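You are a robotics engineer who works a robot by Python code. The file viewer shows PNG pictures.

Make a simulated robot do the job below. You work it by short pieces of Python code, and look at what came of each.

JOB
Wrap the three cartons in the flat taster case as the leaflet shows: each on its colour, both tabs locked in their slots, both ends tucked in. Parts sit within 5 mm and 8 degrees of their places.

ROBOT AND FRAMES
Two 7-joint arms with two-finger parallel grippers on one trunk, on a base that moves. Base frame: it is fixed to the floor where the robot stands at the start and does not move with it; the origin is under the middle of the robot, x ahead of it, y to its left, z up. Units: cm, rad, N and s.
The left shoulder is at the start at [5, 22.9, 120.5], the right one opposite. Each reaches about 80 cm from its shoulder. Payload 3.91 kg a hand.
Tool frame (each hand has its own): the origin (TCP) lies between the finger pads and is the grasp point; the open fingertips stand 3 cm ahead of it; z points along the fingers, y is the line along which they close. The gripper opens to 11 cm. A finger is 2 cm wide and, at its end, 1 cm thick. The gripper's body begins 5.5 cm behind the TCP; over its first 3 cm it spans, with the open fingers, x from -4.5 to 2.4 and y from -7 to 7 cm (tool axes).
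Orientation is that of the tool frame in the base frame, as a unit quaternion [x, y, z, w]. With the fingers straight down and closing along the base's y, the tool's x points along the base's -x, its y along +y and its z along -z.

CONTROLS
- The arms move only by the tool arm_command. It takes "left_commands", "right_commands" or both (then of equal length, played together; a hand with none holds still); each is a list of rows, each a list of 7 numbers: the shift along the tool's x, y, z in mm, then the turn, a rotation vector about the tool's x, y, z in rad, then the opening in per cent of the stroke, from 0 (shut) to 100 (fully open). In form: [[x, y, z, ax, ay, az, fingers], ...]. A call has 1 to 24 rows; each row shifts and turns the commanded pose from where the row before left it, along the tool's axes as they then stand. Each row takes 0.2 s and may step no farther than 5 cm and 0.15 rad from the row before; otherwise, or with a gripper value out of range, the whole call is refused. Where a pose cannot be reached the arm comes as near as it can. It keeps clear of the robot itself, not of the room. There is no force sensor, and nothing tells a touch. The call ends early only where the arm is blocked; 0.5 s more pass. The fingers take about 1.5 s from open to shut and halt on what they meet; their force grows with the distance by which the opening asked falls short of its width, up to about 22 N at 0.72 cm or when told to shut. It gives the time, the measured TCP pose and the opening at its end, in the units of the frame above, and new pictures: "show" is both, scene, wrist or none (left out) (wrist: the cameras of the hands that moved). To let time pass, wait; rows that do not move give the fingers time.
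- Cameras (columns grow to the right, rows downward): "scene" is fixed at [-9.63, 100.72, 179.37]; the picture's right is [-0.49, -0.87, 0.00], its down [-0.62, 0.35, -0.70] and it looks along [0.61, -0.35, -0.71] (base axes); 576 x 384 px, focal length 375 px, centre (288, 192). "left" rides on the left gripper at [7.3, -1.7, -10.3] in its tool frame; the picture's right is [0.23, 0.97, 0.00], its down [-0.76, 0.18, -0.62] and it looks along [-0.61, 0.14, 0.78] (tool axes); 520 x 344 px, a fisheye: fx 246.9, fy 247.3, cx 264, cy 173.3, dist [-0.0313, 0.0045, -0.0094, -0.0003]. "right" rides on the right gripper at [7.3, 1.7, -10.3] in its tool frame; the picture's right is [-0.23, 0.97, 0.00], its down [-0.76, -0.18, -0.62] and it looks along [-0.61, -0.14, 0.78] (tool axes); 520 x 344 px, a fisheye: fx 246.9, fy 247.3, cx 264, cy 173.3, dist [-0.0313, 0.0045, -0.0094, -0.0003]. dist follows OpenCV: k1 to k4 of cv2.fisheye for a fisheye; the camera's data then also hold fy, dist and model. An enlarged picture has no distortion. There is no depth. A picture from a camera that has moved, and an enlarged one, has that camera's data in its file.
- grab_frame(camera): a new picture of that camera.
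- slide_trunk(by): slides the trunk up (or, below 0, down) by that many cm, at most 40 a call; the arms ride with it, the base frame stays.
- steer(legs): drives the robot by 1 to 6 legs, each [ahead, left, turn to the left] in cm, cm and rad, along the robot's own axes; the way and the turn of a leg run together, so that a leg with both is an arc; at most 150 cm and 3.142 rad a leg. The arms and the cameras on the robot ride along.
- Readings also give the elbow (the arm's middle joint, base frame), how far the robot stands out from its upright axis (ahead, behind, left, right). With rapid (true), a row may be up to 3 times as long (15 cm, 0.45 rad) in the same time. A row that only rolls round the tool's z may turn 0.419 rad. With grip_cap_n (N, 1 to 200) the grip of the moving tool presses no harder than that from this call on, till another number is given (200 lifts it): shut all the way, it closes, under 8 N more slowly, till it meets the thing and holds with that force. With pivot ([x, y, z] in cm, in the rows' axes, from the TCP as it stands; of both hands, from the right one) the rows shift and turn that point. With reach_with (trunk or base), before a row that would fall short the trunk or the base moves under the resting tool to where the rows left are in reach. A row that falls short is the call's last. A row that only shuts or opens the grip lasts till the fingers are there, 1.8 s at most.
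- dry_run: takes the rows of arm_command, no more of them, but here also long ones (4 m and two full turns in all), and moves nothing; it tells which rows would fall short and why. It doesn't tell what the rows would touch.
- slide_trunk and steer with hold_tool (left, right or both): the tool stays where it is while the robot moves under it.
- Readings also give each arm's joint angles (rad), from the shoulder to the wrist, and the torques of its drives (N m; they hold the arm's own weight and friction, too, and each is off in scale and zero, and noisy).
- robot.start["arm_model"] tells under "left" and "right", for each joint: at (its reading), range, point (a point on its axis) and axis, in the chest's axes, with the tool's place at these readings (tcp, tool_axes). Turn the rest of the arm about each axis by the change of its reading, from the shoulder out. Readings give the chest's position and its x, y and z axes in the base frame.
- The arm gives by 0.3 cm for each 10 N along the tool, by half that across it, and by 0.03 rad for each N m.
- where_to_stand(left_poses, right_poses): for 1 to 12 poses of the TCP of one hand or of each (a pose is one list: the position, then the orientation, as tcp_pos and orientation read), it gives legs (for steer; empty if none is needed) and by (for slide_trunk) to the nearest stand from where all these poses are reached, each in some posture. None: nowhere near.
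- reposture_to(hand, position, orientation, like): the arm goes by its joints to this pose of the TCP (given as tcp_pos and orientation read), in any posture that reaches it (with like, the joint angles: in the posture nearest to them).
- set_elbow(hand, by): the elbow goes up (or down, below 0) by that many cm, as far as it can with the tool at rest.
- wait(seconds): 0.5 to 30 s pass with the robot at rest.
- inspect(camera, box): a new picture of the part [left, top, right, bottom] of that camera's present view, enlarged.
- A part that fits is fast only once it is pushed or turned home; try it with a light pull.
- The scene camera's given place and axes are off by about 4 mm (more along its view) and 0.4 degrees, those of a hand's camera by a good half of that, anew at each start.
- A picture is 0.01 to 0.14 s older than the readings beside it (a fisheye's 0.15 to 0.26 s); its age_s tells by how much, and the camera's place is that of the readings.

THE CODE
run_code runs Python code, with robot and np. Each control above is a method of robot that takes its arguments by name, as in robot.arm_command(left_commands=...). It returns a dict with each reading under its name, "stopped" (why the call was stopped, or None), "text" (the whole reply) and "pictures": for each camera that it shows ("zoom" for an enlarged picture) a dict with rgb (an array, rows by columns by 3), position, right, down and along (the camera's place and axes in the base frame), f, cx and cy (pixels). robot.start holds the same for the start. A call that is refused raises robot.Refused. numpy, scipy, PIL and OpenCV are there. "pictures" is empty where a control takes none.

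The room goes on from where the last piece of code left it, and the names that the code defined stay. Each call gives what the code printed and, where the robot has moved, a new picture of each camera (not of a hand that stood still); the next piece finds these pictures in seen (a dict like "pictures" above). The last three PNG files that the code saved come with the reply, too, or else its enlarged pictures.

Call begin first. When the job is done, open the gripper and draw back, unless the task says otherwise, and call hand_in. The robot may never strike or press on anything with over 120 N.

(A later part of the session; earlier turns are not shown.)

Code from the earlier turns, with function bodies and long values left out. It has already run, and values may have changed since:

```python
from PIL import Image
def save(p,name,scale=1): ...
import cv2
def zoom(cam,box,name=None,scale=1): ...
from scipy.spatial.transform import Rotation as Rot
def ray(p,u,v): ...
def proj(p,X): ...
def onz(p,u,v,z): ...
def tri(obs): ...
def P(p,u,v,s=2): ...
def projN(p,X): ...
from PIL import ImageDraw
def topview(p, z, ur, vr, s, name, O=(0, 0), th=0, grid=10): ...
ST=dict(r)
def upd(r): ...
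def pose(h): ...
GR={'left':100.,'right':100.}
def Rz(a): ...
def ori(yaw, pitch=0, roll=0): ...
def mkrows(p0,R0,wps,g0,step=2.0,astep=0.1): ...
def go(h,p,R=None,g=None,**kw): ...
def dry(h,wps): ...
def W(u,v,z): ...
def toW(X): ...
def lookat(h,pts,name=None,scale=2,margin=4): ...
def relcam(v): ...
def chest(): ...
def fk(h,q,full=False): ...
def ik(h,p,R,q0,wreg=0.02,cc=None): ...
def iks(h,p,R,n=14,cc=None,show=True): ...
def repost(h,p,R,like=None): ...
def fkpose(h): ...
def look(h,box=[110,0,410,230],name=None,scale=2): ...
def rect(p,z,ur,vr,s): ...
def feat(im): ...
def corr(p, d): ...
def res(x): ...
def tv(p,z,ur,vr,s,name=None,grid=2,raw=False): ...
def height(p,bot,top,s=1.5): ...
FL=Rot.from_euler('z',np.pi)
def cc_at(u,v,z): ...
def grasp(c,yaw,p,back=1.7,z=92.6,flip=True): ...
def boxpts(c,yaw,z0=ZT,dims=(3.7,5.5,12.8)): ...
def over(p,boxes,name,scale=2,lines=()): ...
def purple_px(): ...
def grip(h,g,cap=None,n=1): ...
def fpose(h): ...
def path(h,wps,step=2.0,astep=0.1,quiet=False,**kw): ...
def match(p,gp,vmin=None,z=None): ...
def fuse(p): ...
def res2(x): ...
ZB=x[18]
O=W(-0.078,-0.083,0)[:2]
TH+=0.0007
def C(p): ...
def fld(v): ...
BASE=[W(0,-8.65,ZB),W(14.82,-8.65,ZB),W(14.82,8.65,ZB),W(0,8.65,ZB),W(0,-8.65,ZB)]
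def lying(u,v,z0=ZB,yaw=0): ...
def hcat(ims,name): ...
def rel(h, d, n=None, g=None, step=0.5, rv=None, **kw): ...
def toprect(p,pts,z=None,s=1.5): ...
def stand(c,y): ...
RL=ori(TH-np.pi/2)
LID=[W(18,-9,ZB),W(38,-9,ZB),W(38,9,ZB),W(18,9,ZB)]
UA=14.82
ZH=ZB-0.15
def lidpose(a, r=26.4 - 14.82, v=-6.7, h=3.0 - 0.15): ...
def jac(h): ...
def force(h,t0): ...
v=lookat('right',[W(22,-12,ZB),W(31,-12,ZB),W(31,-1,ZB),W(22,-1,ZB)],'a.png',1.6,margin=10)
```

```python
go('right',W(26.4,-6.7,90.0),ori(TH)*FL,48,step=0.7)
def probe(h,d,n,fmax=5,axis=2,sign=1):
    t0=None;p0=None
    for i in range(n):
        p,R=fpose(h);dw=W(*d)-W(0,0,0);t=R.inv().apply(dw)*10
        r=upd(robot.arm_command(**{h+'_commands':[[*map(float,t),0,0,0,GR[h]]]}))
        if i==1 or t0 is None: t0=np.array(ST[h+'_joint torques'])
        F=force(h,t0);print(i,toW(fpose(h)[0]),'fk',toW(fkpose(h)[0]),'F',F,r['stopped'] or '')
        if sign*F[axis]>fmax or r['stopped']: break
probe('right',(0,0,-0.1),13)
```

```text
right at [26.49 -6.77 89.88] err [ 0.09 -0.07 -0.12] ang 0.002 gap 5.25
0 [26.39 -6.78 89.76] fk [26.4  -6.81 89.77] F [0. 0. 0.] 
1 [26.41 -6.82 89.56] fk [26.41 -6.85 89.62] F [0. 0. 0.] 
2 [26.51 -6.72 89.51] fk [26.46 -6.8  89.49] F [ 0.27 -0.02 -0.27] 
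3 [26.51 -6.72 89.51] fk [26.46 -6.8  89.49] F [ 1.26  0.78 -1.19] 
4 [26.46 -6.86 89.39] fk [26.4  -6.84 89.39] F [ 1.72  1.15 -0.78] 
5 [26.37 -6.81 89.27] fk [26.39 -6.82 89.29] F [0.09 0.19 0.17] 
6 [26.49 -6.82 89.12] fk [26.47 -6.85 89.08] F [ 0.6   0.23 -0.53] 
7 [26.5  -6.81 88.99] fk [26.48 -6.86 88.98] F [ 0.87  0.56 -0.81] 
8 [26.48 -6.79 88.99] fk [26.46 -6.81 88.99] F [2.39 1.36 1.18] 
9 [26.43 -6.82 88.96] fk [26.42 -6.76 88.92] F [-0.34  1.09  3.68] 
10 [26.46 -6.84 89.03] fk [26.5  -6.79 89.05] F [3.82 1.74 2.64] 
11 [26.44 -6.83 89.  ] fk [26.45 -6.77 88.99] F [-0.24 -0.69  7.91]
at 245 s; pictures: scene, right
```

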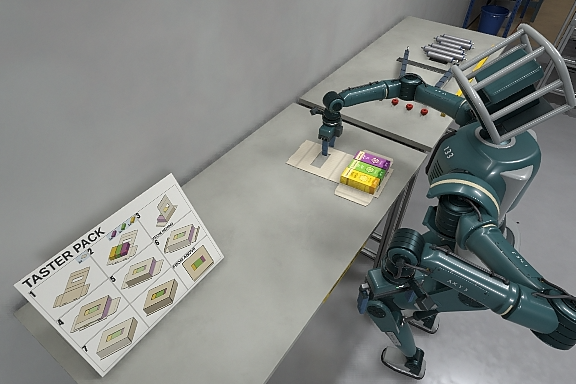

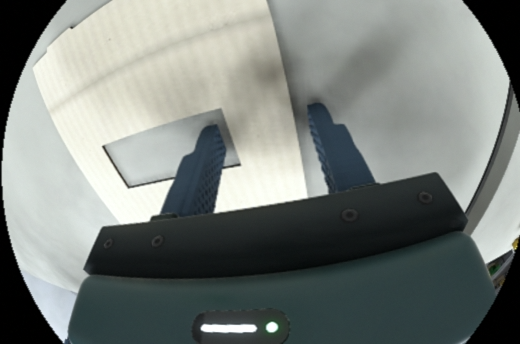

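```python
rel('right',(0,0.08,0.2))
grip('right',0,16,3)
CMD={}
def sync(h,k=1.0):
    p,R=fpose(h)
    if h not in CMD or k==1: CMD[h]=(p,R)
    else:
        p0,R0=CMD[h];CMD[h]=(p0+k*(p-p0),Rot.from_rotvec(k*(R*R0.inv()).as_rotvec())*R0)
def mv(h,wps,step=1.0,astep=0.08,quiet=False,free=False,**kw):
    # rows from the tracked commanded pose
    p0,R0=CMD[h];rows,g=mkrows(p0,R0,wps,GR[h],step,astep);ok=True
    for i in range(0,len(rows),24):
        r=upd(robot.arm_command(**{h+'_commands':rows[i:i+24]},**kw)); GR[h]=rows[i:i+24][-1][6]
        if r['stopped'] or 'short' in r['text']:
            print('STOPPED',r['stopped'],[l for l in r['text'].split('\n') if 'short' in l or 'block' in l]);ok=False;break
    for w in wps:
        if w[0] is not None: p0=np.array(w[0],float)
        if w[1] is not None: R0=w[1]
    CMD[h]=(p0,R0);p,R=fpose(h)
    if not quiet: print(h,'at',toW(p),'err',toW(p)-toW(p0),'rot',(Rz(-TH).apply((R*R0.inv()).as_rotvec())*1000).round(),'gap',ST[h+'_finger_gap'])
    if not ok: sync(h);raise RuntimeError('move ended early')
    if free: sync(h,0.5)
    return r
p,R=fpose('right');print(toW(p),Rz(-TH).apply((R*(ori(TH)*FL).inv()).as_rotvec()))
pw=toW(p);CMD['right']=(W(pw[0],pw[1],88.87),ori(TH)*FL)
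def lidpose(a,r=pw[0]-14.82,v=pw[1],h=89.0-ZH):
    return W(UA+r*np.cos(a)-h*np.sin(a),v,ZH+r*np.sin(a)+h*np.cos(a)),ori(TH,a)*FL
t0=np.array(ST['right_joint torques'])
mv('right',[lidpose(np.radians(a)) for a in(2,4,7,10,13,16)],step=1)
print(force('right',t0))
SB=[W(-2,-16,ZB),W(-2,16,ZB),W(39,-10,ZB),W(39,10,ZB),W(20,0,104)]
lookat('scene',SB,'a.png',1.8)
```

```text
right rel [ 0.01 -0.01 -0.02] at [26.45 -6.84 88.98] gap 5.23  
right gap 3.77 None
[26.47 -6.76 88.99] [ 0. -0.  0.]
right at [25.28 -6.62 92.15] err [0.03 0.14 0.05] rot [-0. -5.  6.] gap 3.77
[ 1.1  -0.33 -2.76]
at 248 s; pictures: scene, right, a.png
```

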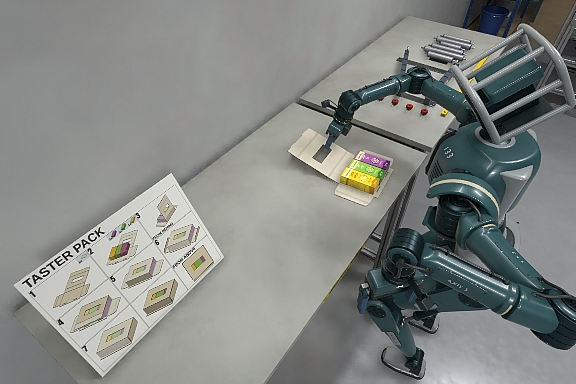

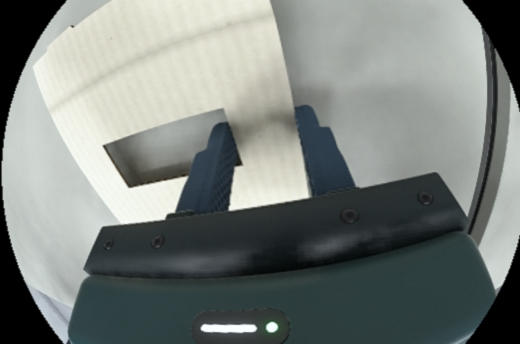

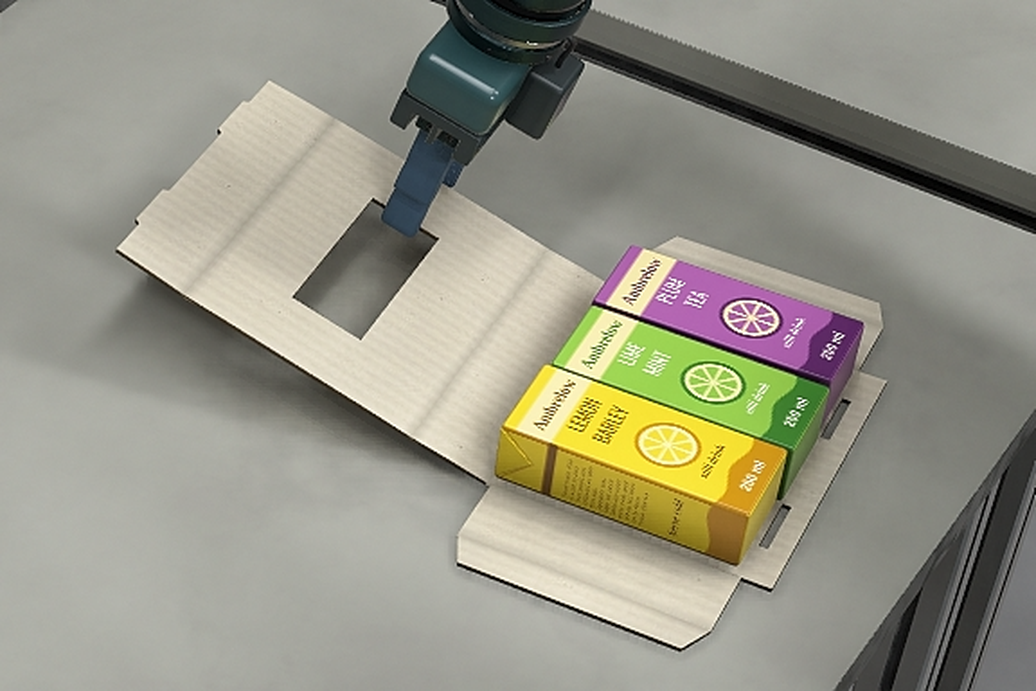

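```python
mv('right',[lidpose(np.radians(a)) for a in range(19,56,3)],step=1)
print(ST['right_joint angles'],toW(ST['right_elbow']))
upd(robot.wait(seconds=0.5))
s_=lookat('scene',SB+[W(20,0,108)]);over(s_,[lying(8.18,5.57)],'a.png',1.8,[BASE])
```

```text
right at [19.37 -6.77 97.24] err [ 0.14 -0.02 -0.12] rot [ 2.  1. -2.] gap 3.77
[1.607, 0.737, -1.702, 2.281, 0.559, -1.496, -1.501] [  1.33 -36.65 111.22]
at 252 s; pictures: scene, right, a.png
```

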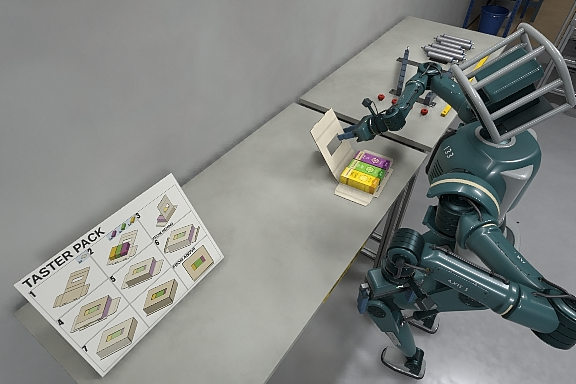

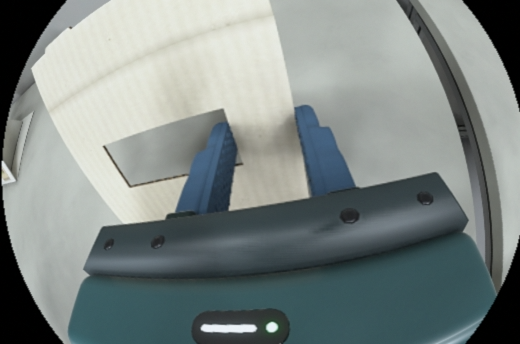

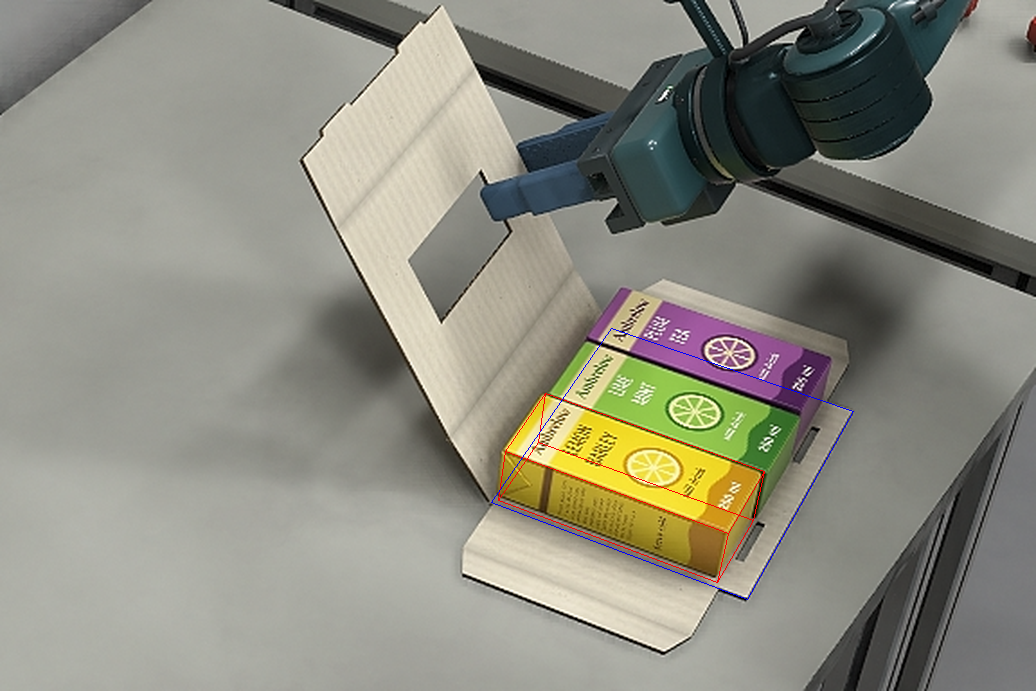

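```python
mv('right',[lidpose(np.radians(a)) for a in range(58,89,3)],step=1)
print(ST['right_joint angles'],toW(ST['right_elbow']))
upd(robot.wait(seconds=0.5))
def wrap(a,b,c,v=8.63,du=0,z0=None):
    z0=ZH if z0 is None else z0
    pts=[(UA+du,z0)];ang=0
    for L,t in((4.46,a),(13.65,b),(4.15,c)):
        ang+=np.radians(t);pts.append((pts[-1][0]+L*np.cos(ang),pts[-1][1]+L*np.sin(ang)))
    return [W(u,v,z) for u,z in pts]
s_=lookat('scene',SB+[W(15,-9,110)]);over(s_,[lying(8.18,5.57)],'a.png',1.8,[BASE,wrap(88,0,0)])
grip('right',48)
upd(robot.wait(seconds=1))
s_=lookat('scene',SB+[W(15,-9,110)]);over(s_,[lying(8.18,5.57)],'b.png',1.8,[BASE,wrap(60,0,0)])
```

```text
right at [12.37 -6.59 98.06] err [-0.09  0.17  0.1 ] rot [-4.  7.  3.] gap 3.77
[1.466, 0.642, -2.03, 2.513, -0.351, -1.925, -1.318] [  2.34 -34.39 106.66]
right gap 5.23 None
at 257 s; pictures: scene, right, a.png, b.png
```

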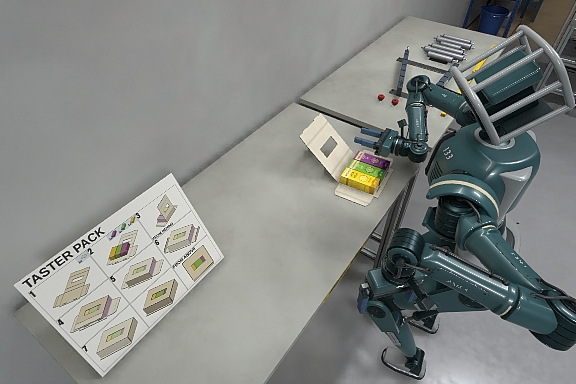

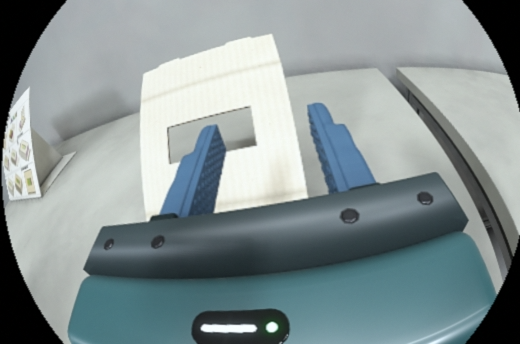

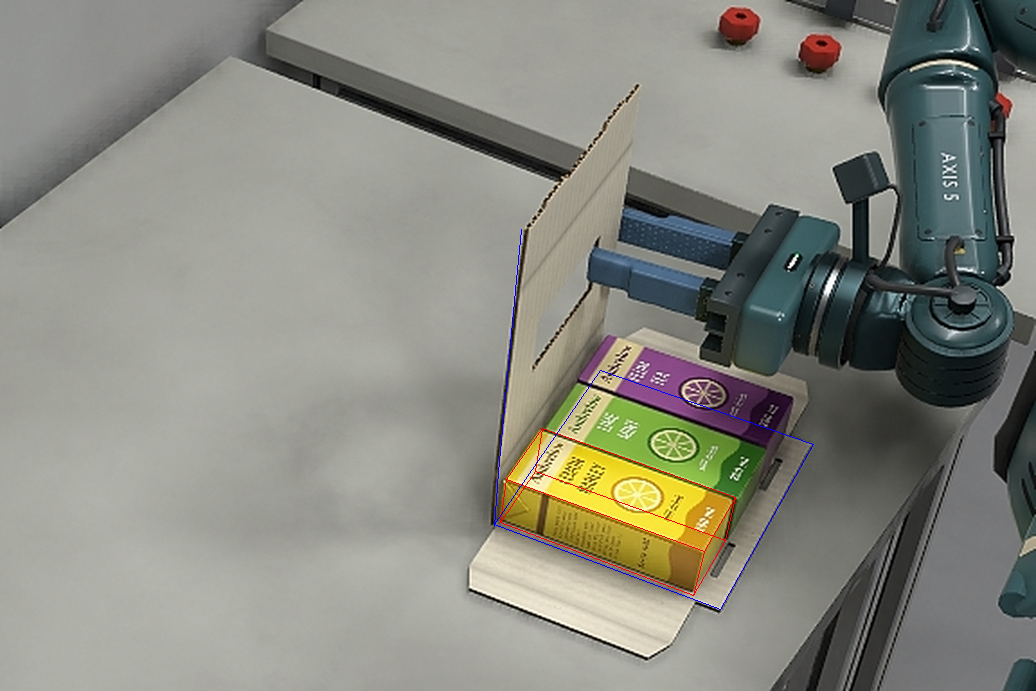

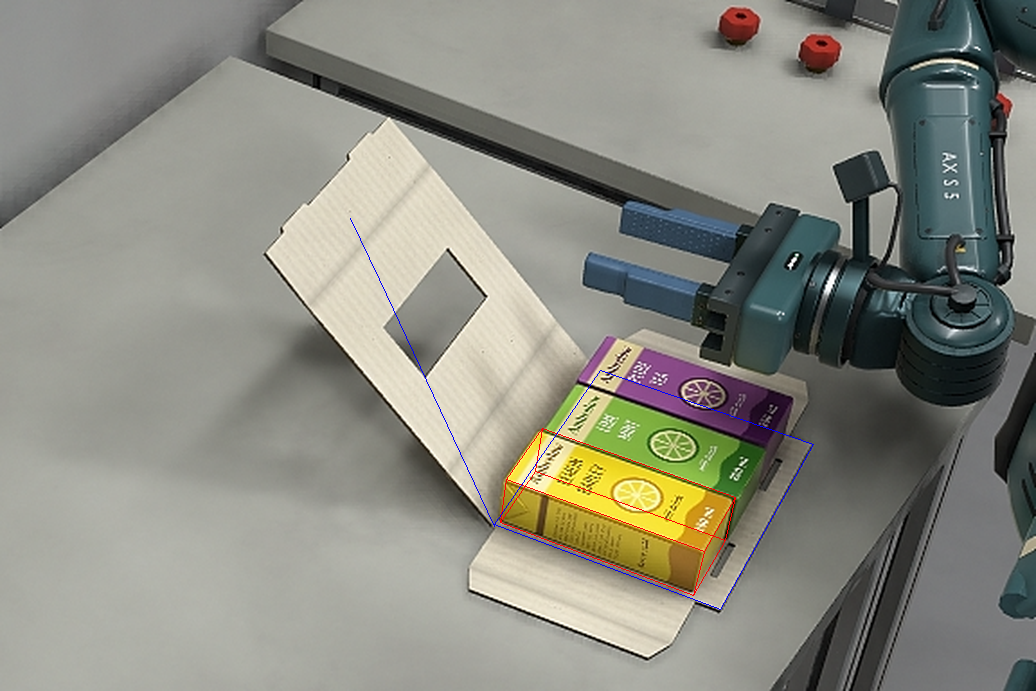

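```python
sync('right')
mv('right',[(W(10,-8,104),ori(TH,0.9)*FL),(W(12,-16,110),ori(TH,0.2)*FL)],step=2,astep=0.1,free=True)
upd(robot.wait(seconds=0.5))
s_=lookat('scene',[W(13,9,86),W(33,9,101),W(33,-9,103),W(13,-9,86)],'a.png',2,margin=3)
def sideview(p,v,ur,zr,s,name=None,grid=1):
    U=ur[1]-(np.arange(int(round((ur[1]-ur[0])*s)))+0.5)/s;Z=zr[1]-(np.arange(int(round((zr[1]-zr[0])*s)))+0.5)/s
    zz,uu=np.meshgrid(Z,U,indexing='ij')
    X=np.stack([O[0]+uu*np.cos(TH)-v*np.sin(TH),O[1]+uu*np.sin(TH)+v*np.cos(TH),zz+ZB],-1)
    m=(projN(C(p),X)-0.5).astype('float32')
    I=Image.fromarray(cv2.remap(np.asarray(p['rgb']).astype('uint8'),m[...,0],m[...,1],cv2.INTER_CUBIC));D=ImageDraw.Draw(I,'RGBA')
    for u in np.arange(np.ceil(ur[0]/grid)*grid,ur[1],grid):
        x=(ur[1]-u)*s;D.line([x,0,x,I.height],fill=(0,0,255,50));D.text((x+2,2),'%g'%u,fill=(255,0,0))
    for z in np.arange(np.ceil(zr[0]/grid)*grid,zr[1],grid):
        y=(zr[1]-z)*s;D.line([0,y,I.width,y],fill=(0,0,255,50));D.text((2,y),'%g'%z,fill=(255,0,0))
    if name: I.save(name)
    return I
sideview(s_,8.63,(12,35),(-1,17),44,'b.png')
```

```text
STOPPED None ['right hand out of reach, approached as far as the arm can: row 1 (row 1: joint 4 at its end (1 is at the shoulder); short by 0.9 cm and 0.087 rad)']
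right at [12.32 -6.57 98.13] err [  0.32   9.43 -11.87] rot [    2. -1333.     6.] gap 5.23
Traceback (most recent call last):
  File "code59", line 2, in <module>
    mv('right',[(W(10,-8,104),ori(TH,0.9)*FL),(W(12,-16,110),ori(TH,0.2)*FL)],step=2,astep=0.1,free=True)
    ~~^^^^^^^^^^^^^^^^^^^^^^^^^^^^^^^^^^^^^^^^^^^^^^^^^^^^^^^^^^^^^^^^^^^^^^^^^^^^^^^^^^^^^^^^^^^^^^^^^^^
  File "code56", line 21, in mv
    if not ok: sync(h);raise RuntimeError('move ended early')
                       ^^^^^^^^^^^^^^^^^^^^^^^^^^^^^^^^^^^^^^
RuntimeError: move ended early
at 257 s; pictures: scene
```

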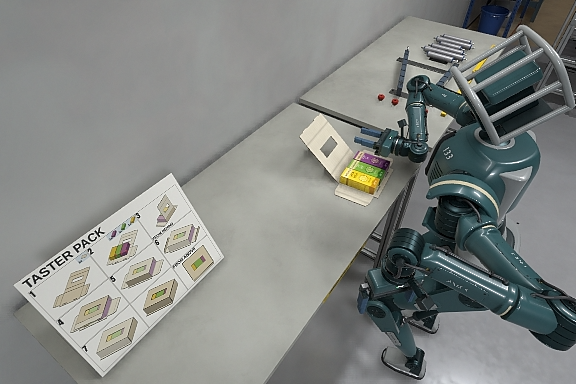

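```python
mv('right',[(W(16,-7,99.5),ori(TH,1.3)*FL),(W(17,-10,104),ori(TH,0.7)*FL),(W(14,-18,106),ori(TH,0.1)*FL)],step=2,astep=0.1,free=True)
upd(robot.wait(seconds=0.5))
s_=lookat('scene',[W(13,9,86),W(33,9,101),W(33,-9,103),W(13,-9,86)],'a.png',2,margin=3)
def sideview(p,v,ur,zr,s,name=None,grid=1):
    U=ur[1]-(np.arange(int(round((ur[1]-ur[0])*s)))+0.5)/s;Z=zr[1]-(np.arange(int(round((zr[1]-zr[0])*s)))+0.5)/s
    zz,uu=np.meshgrid(Z,U,indexing='ij')
    X=np.stack([O[0]+uu*np.cos(TH)-v*np.sin(TH),O[1]+uu*np.sin(TH)+v*np.cos(TH),zz+ZB],-1)
    m=(projN(C(p),X)-0.5).astype('float32')
    I=Image.fromarray(cv2.remap(np.asarray(p['rgb']).astype('uint8'),m[...,0],m[...,1],cv2.INTER_CUBIC));D=ImageDraw.Draw(I,'RGBA')
    for u in np.arange(np.ceil(ur[0]/grid)*grid,ur[1],grid):
        x=(ur[1]-u)*s;D.line([x,0,x,I.height],fill=(0,0,255,50));D.text((x+2,2),'%g'%u,fill=(255,0,0))
    for z in np.arange(np.ceil(zr[0]/grid)*grid,zr[1],grid):
        y=(zr[1]-z)*s;D.line([0,y,I.width,y],fill=(0,0,255,50));D.text((2,y),'%g'%z,fill=(255,0,0))
    if name: I.save(name)
    return I
sideview(s_,8.63,(12,35),(-1,17),44,'b.png')
```

```text
right at [ 14.21 -18.06 105.98] err [ 0.21 -0.06 -0.02] rot [-2. -1. -0.] gap 5.23
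at 262 s; pictures: scene, right, a.png, b.png
```

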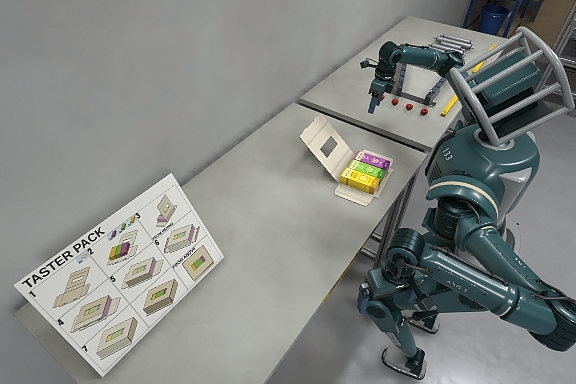

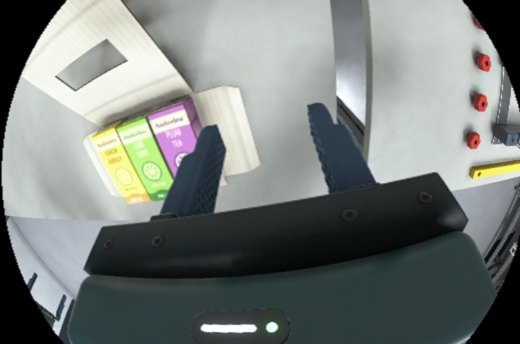

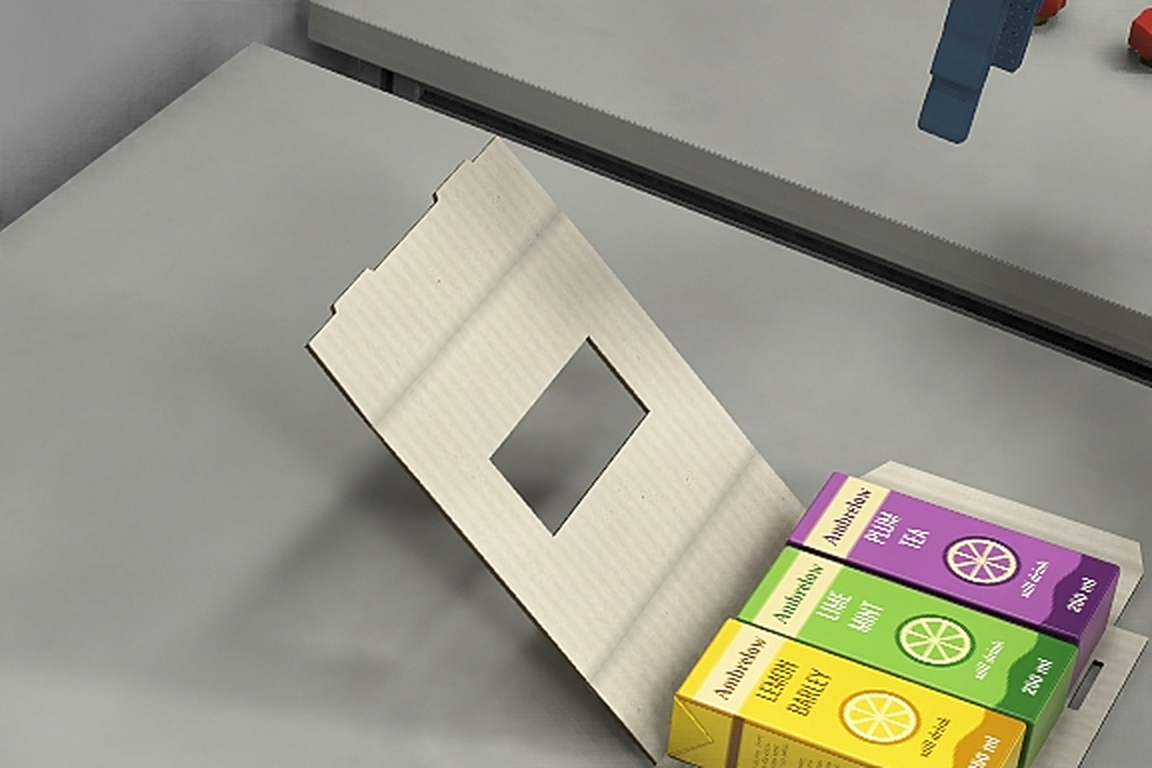

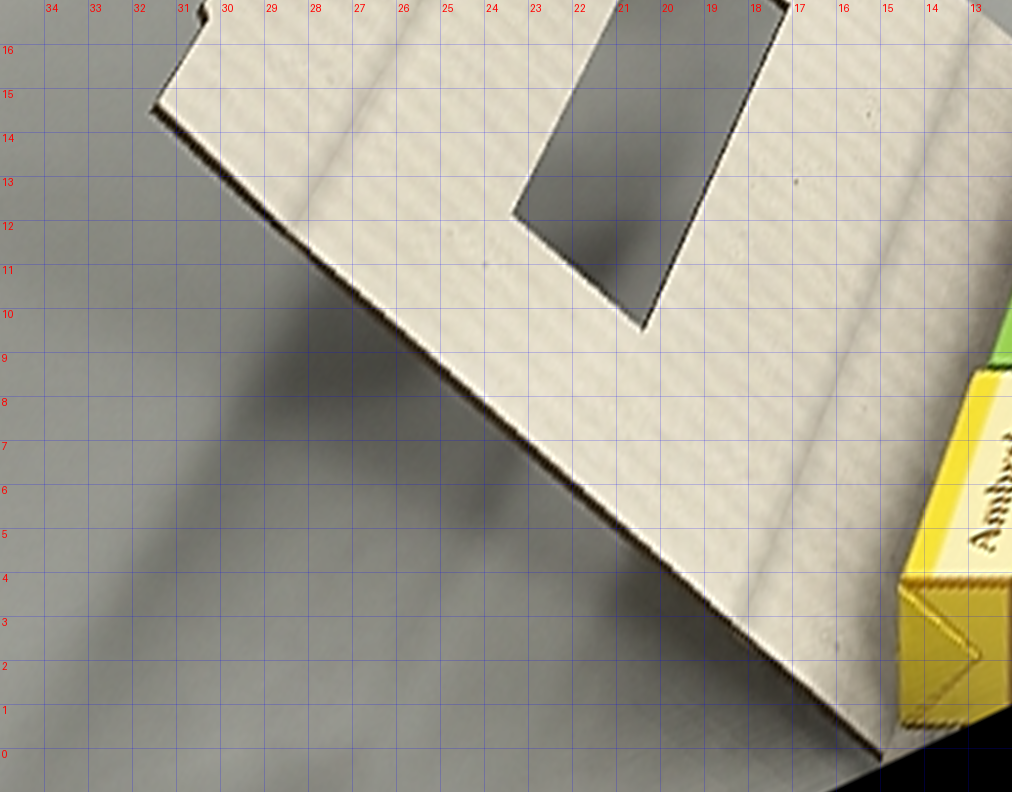

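```python
r=upd(robot.slide_trunk(by=8));print(toW(chest()[0]));sync('right');sync('left')
mv('right',[(W(16,-17,112),ori(TH+np.pi/2+0.01),5),(W(20,-16,110),ori(TH))],step=2,astep=0.14,free=True);print(ST['right_joint angles'])
R0_=ori(TH);VS=-2.5
def tcpE(u,z,v=VS): return W(u+1.0,v,ZB+z+3)
ph1=[(tcpE(14.9+22.5*np.cos(a),-0.15+22.4*np.sin(a)-3),R0_) for a in np.radians(np.arange(42,91,4))]
ph2=[(tcpE(14.82-14.9*np.sin(b)+0.15*np.cos(b),4.3+14.9*np.cos(b)+0.15*np.sin(b)),R0_) for b in np.radians(np.arange(0,89,4))]
start=[(tcpE(32.8,11.8,-14),R0_),(tcpE(32.8,11.8),R0_)]
dry('right',start+ph1[::3]+ph2[::3])
```

```text
[-28.35   5.55 118.09]
right at [ 20.04 -16.01 109.96] err [ 0.04 -0.01 -0.04] rot [ 6.  4. -0.] gap 0.67
[1.868, 0.773, -1.639, 1.628, 1.798, -1.696, 0.866]
every row is in reach
at 269 s; pictures: scene, right, left
```

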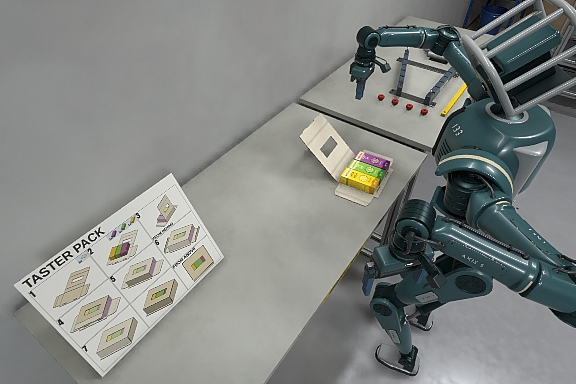

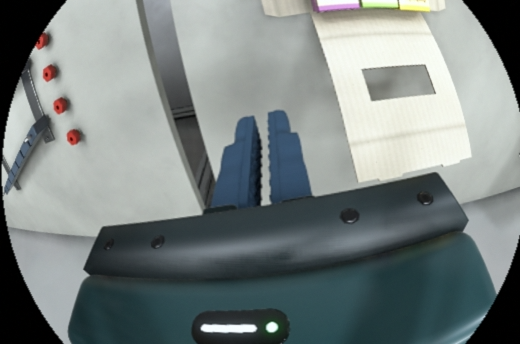

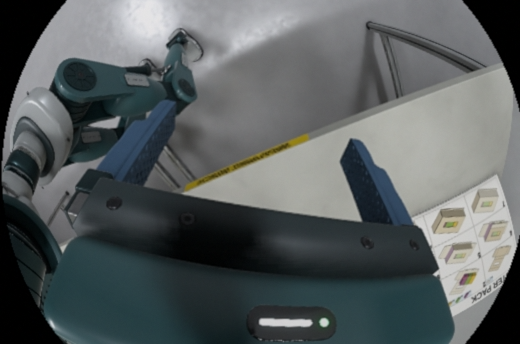

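```python
VS=-1.2
def tcpE(u,z,v=VS): return W(u+1.0,v,ZB+z+3)
ph1=[(tcpE(14.9+22.2*np.cos(a),-0.15+22.2*np.sin(a)-3),R0_) for a in np.radians(np.arange(42,91,4))]
mv('right',[(tcpE(32.8,11.8,-14),R0_),(tcpE(32.8,11.8),R0_)],step=2,free=True)
mv('right',ph1[:8],step=1)
upd(robot.wait(seconds=0.5))
s_=lookat('scene',SB+[W(15,-9,112)]);over(s_,[lying(8.18,5.57)],'a.png',1.8,[BASE,wrap(70,0,0)])
```

```text
right at [ 33.69  -1.32 101.11] err [-0.11 -0.12 -0.07] rot [ 4.  4. -2.] gap 0.67
right at [ 23.62  -1.12 106.99] err [ 0.12  0.08 -0.1 ] rot [-3. -2. -2.] gap 0.65
at 277 s; pictures: scene, right, a.png
```

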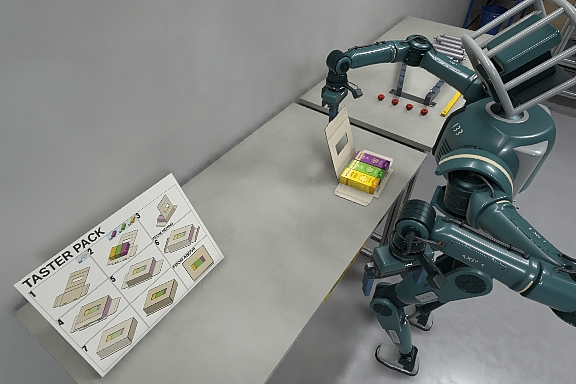

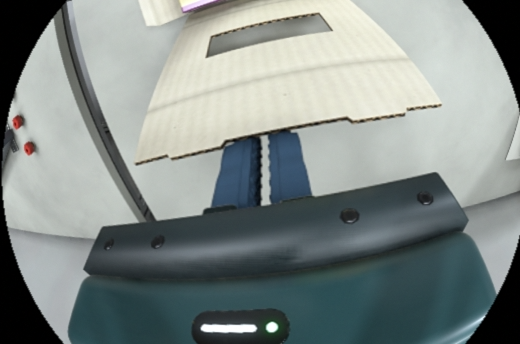

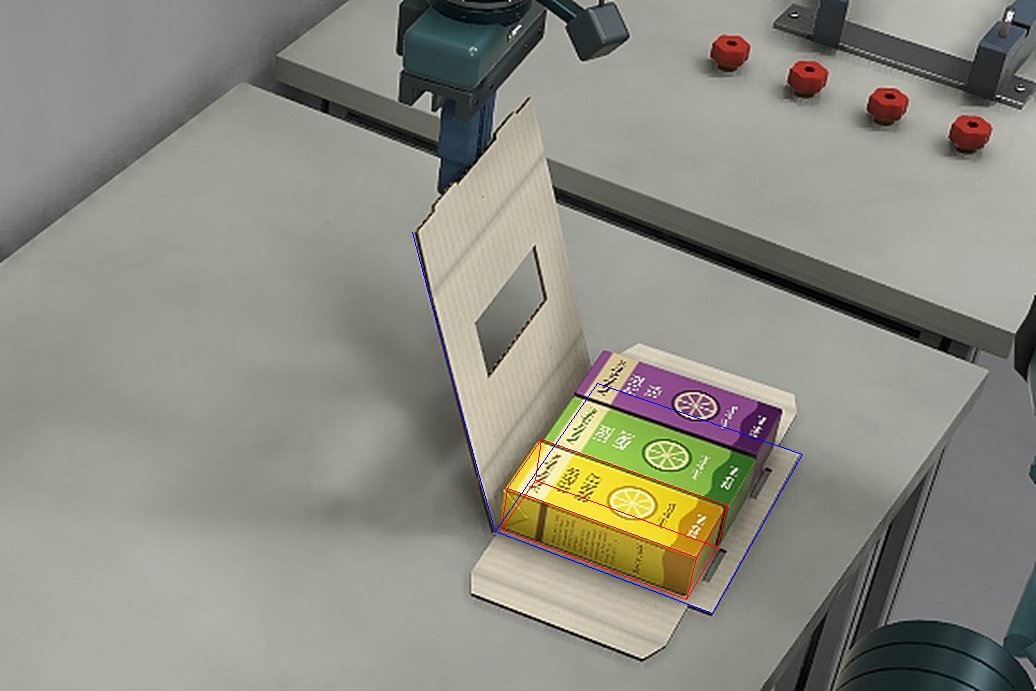

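```python
ph2=[(tcpE(14.82-14.7*np.sin(b)+0.15*np.cos(b),4.3+14.7*np.cos(b)+0.15*np.sin(b)),R0_) for b in np.radians(np.arange(0,89,4))]
t0=np.array(ST['right_joint torques'])
mv('right',ph1[8:]+ph2[1:5],step=0.8);print(force('right',t0))
upd(robot.wait(seconds=0.5))
s_=lookat('scene',[W(-2,-16,ZB),W(-2,16,ZB),W(20,10,ZB),W(15,-9,112)]);over(s_,[lying(8.18,5.57)],'a.png',1.8,[BASE,wrap(90,16,0)])
```

```text
right at [ 11.98  -1.08 107.76] err [ 0.07  0.12 -0.09] rot [-3. -2. -1.] gap 0.66
[-0.38 -0.3   4.43]
at 281 s; pictures: scene, right, a.png
```

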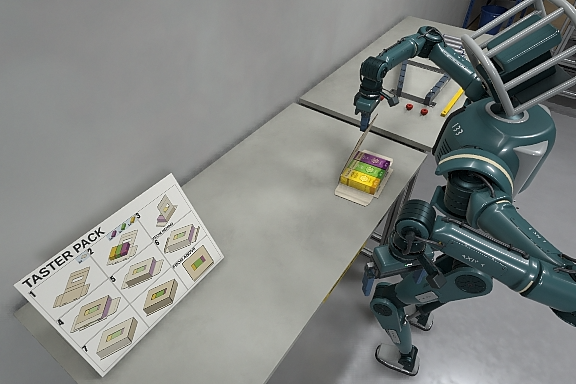

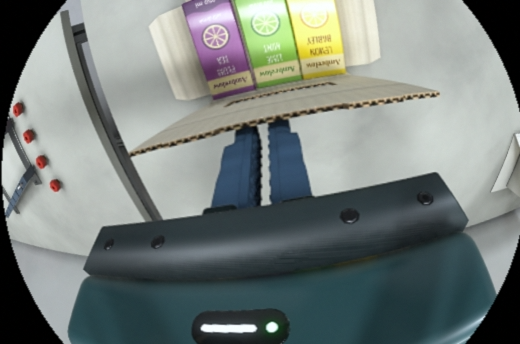

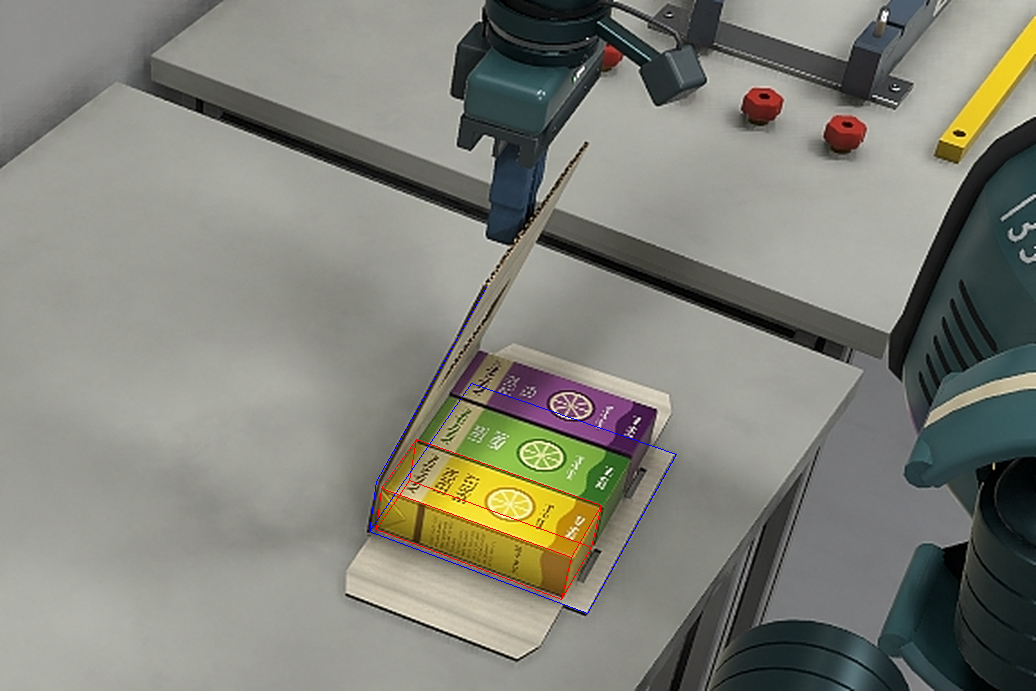

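```python
v=lookat('right',BASE+[W(0,0,ZB+4)],margin=10)
I1=tv(v,ZB+3.6,(-1,16),(-10,10),28,grid=1);I2=tv(v,ZB,(-1,16),(-10,10),28,grid=1);hcat([I1,I2],'b.png')
mv('right',ph2[5:13],step=0.8)
upd(robot.wait(seconds=0.5))
s_=lookat('scene',[W(-2,-16,ZB),W(-2,16,ZB),W(20,10,ZB),W(5,-9,106)]);over(s_,[lying(8.18,5.57)],'a.png',1.8,[BASE,wrap(90,48,0)])
```

```text
right at [  5.04  -1.03 103.47] err [ 0.05  0.17 -0.16] rot [-4. -1.  1.] gap 0.66
at 285 s; pictures: scene, right, b.png, a.png
```

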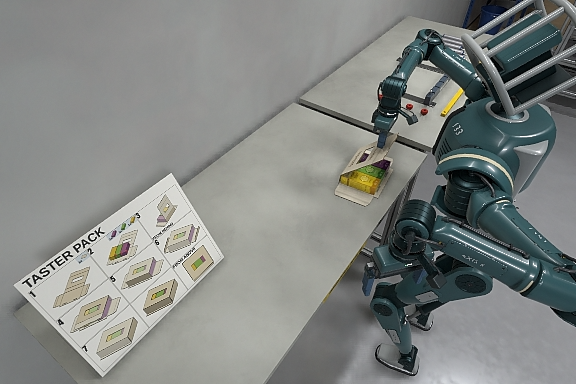

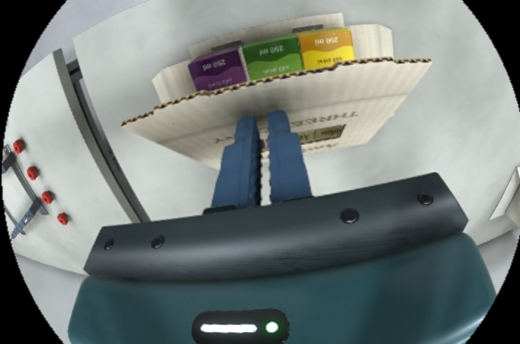

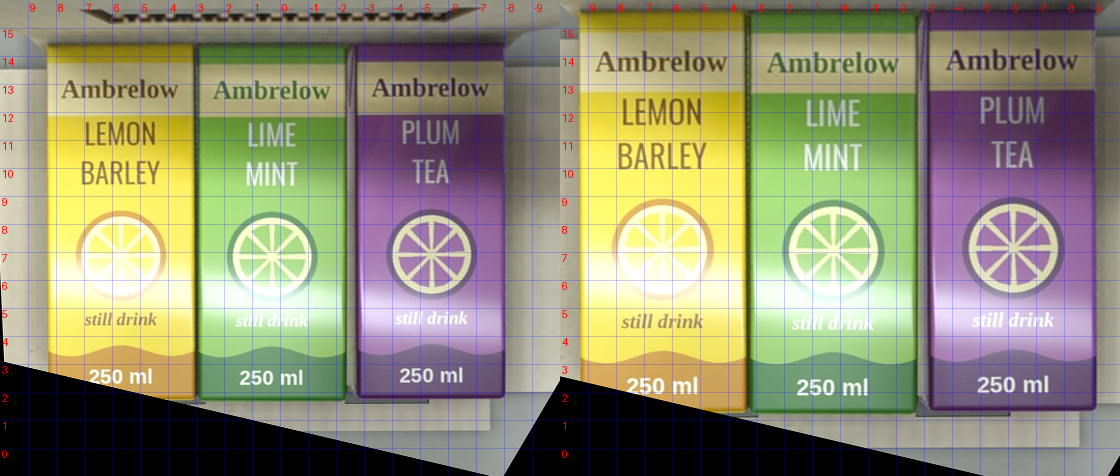

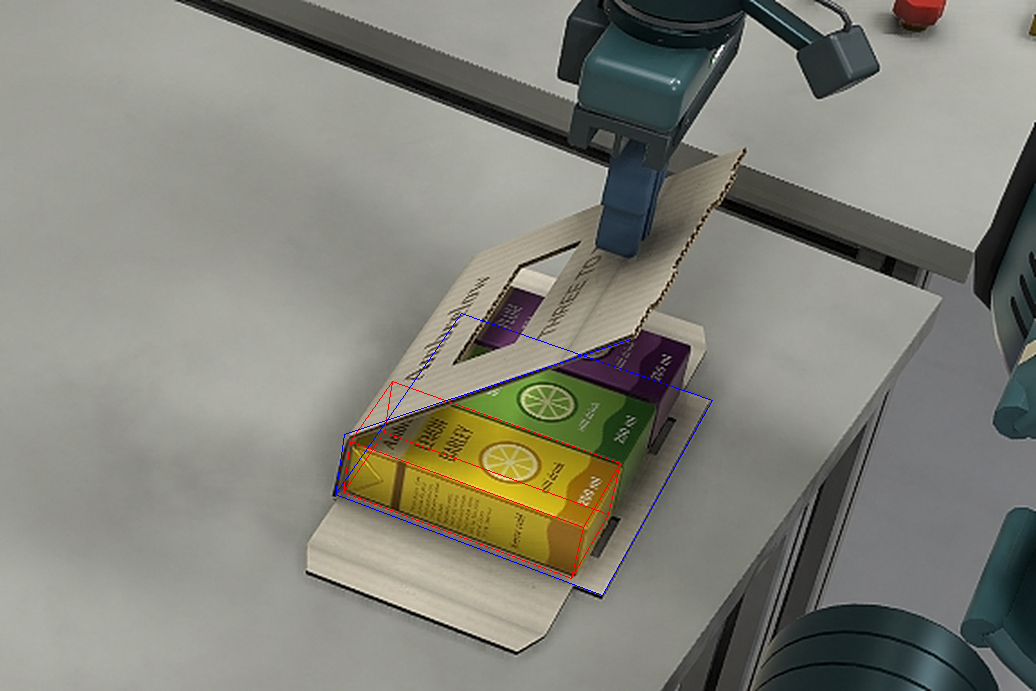

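```python
mv('right',ph2[13:22],step=0.8)
upd(robot.wait(seconds=0.5));print(ST['right_joint angles'],toW(ST['right_elbow']))
s_=lookat('scene',[W(-4,-12,ZB+4),W(-4,14,ZB),W(17,14,ZB),W(17,-9,ZB+5)]);over(s_,[lying(8.18,5.57)],'a.png',1.8,[BASE,wrap(90,84,0)])
sideview(s_,8.63,(-5,17),(-1,8),50,'b.png')
```

```text
right at [ 1.2  -1.21 95.34] err [-0.02 -0.01 -0.03] rot [-4.  1. -1.] gap 0.67
[1.684, 0.497, -1.815, 2.26, 1.529, -1.365, 1.759] [  4.91 -30.41 120.73]
at 289 s; pictures: scene, right, a.png, b.png
```

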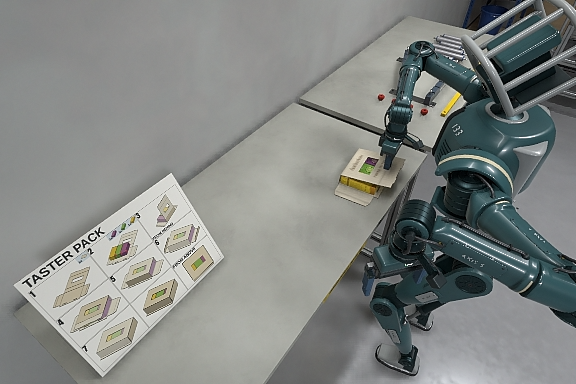

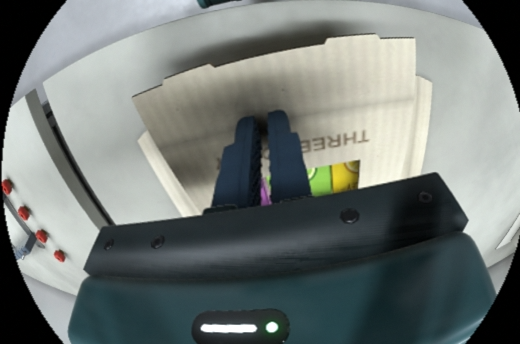

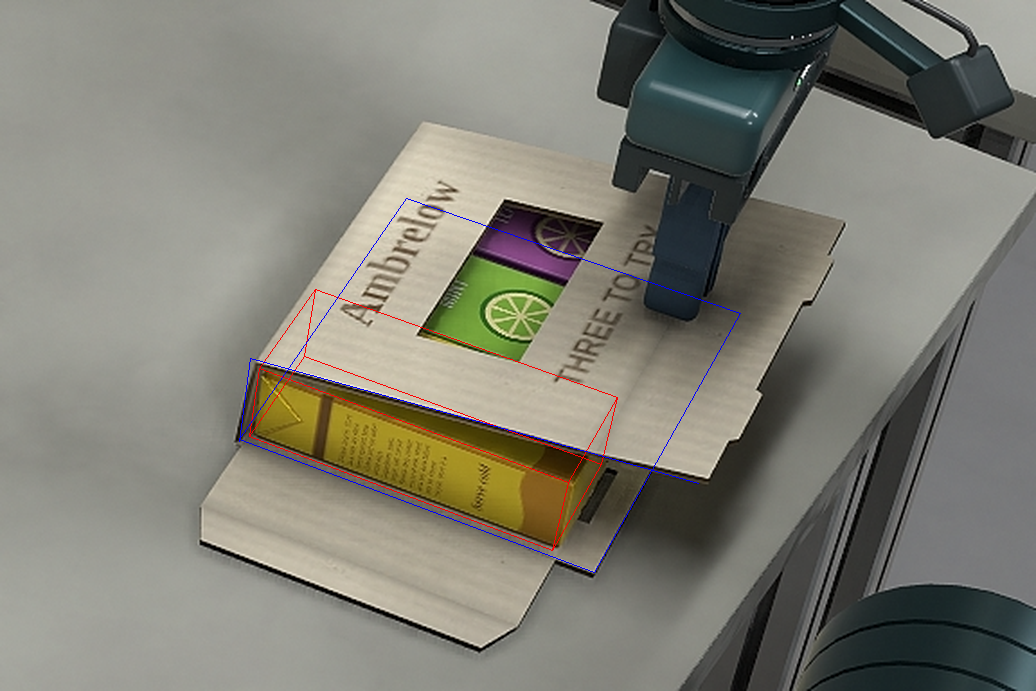

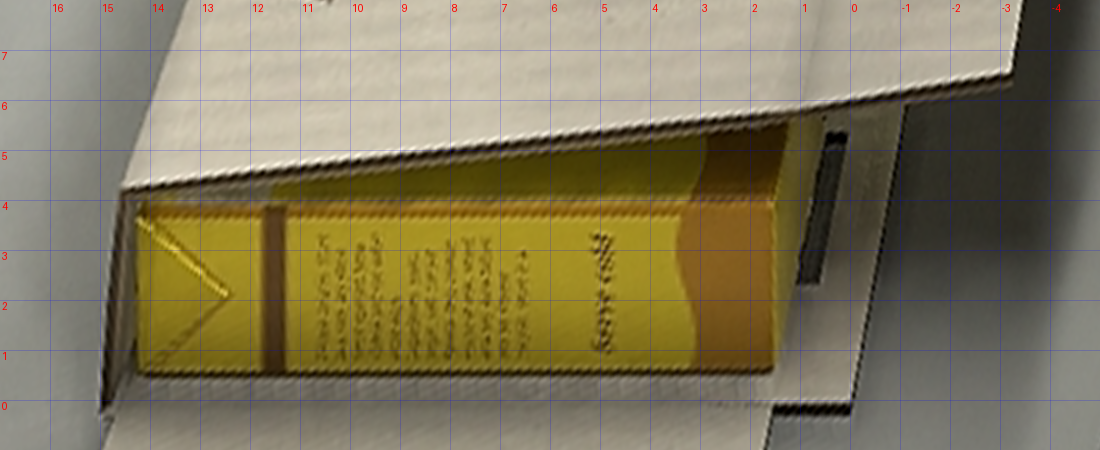

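```python
def Rw(ax,a):
    d={'u':W(1,0,0)-W(0,0,0),'v':W(0,1,0)-W(0,0,0),'z':np.array([0,0,1.])}[ax];return Rot.from_rotvec(d*a)
def at(R,pt,loc):
    # TCP that puts the tool point loc on the work point pt (u, v, height over the board)
    return W(pt[0],pt[1],ZB+pt[2])-R.apply(loc)
RC=Rw('v',np.radians(25))*RL;print(toW(RC.apply([0,0,1])+W(0,0,0)),toW(RC.apply([0,1,0])+W(0,0,0)))
g=4.0
def clamp(u,z,v=4.5): return at(RC,(u,v,z),[0,g/2,3]),RC
sync('left')
mv('left',[(W(4,40,108),ori(TH-1.2)),(W(18,20,104),RC,g/0.11),clamp(16.2,8)],step=2.5,astep=0.12,free=True);print(ST['left_joint angles'])
mv('left',[clamp(16.2,3.4)],step=1,free=True)
def roll(c,zC,uC=1.15,rc=2.8,pit=None):
    pit=np.clip((c-45)/45,0,1)*20 if pit is None else pit
    R=ori(TH,np.radians(pit));c=np.radians(c)
    return at(R,(uC-rc*np.cos(c)-0.15*np.sin(c),VS,zC-rc*np.sin(c)+0.15*np.cos(c)),[-1,0,3]),R
dry('right',[roll(c,4) for c in(0,30,45,60,75,90)])
upd(robot.wait(seconds=0.5))
v=lookat('left',[W(-4,9,ZB+4),W(-4,14,ZB),W(17,14,ZB),W(17,4,ZB+5)],'a.png',2)
sideview(v,8.63,(-5,18),(-1,8),46,'b.png')
```

```text
[-0.42 -0.   -0.91] [ 0.91 -0.   -0.42]
left at [15.55  4.39 97.71] err [-0.1  -0.11 -0.23] rot [5. 3. 1.] gap 4.0
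[1.562, 0.096, -1.677, 1.171, 1.988, -1.686, -0.496]
left at [15.51  4.56 93.5 ] err [-0.15  0.06  0.16] rot [-5. -2.  0.] gap 4.0
every row is in reach
at 298 s; pictures: scene, left, a.png, b.png
```

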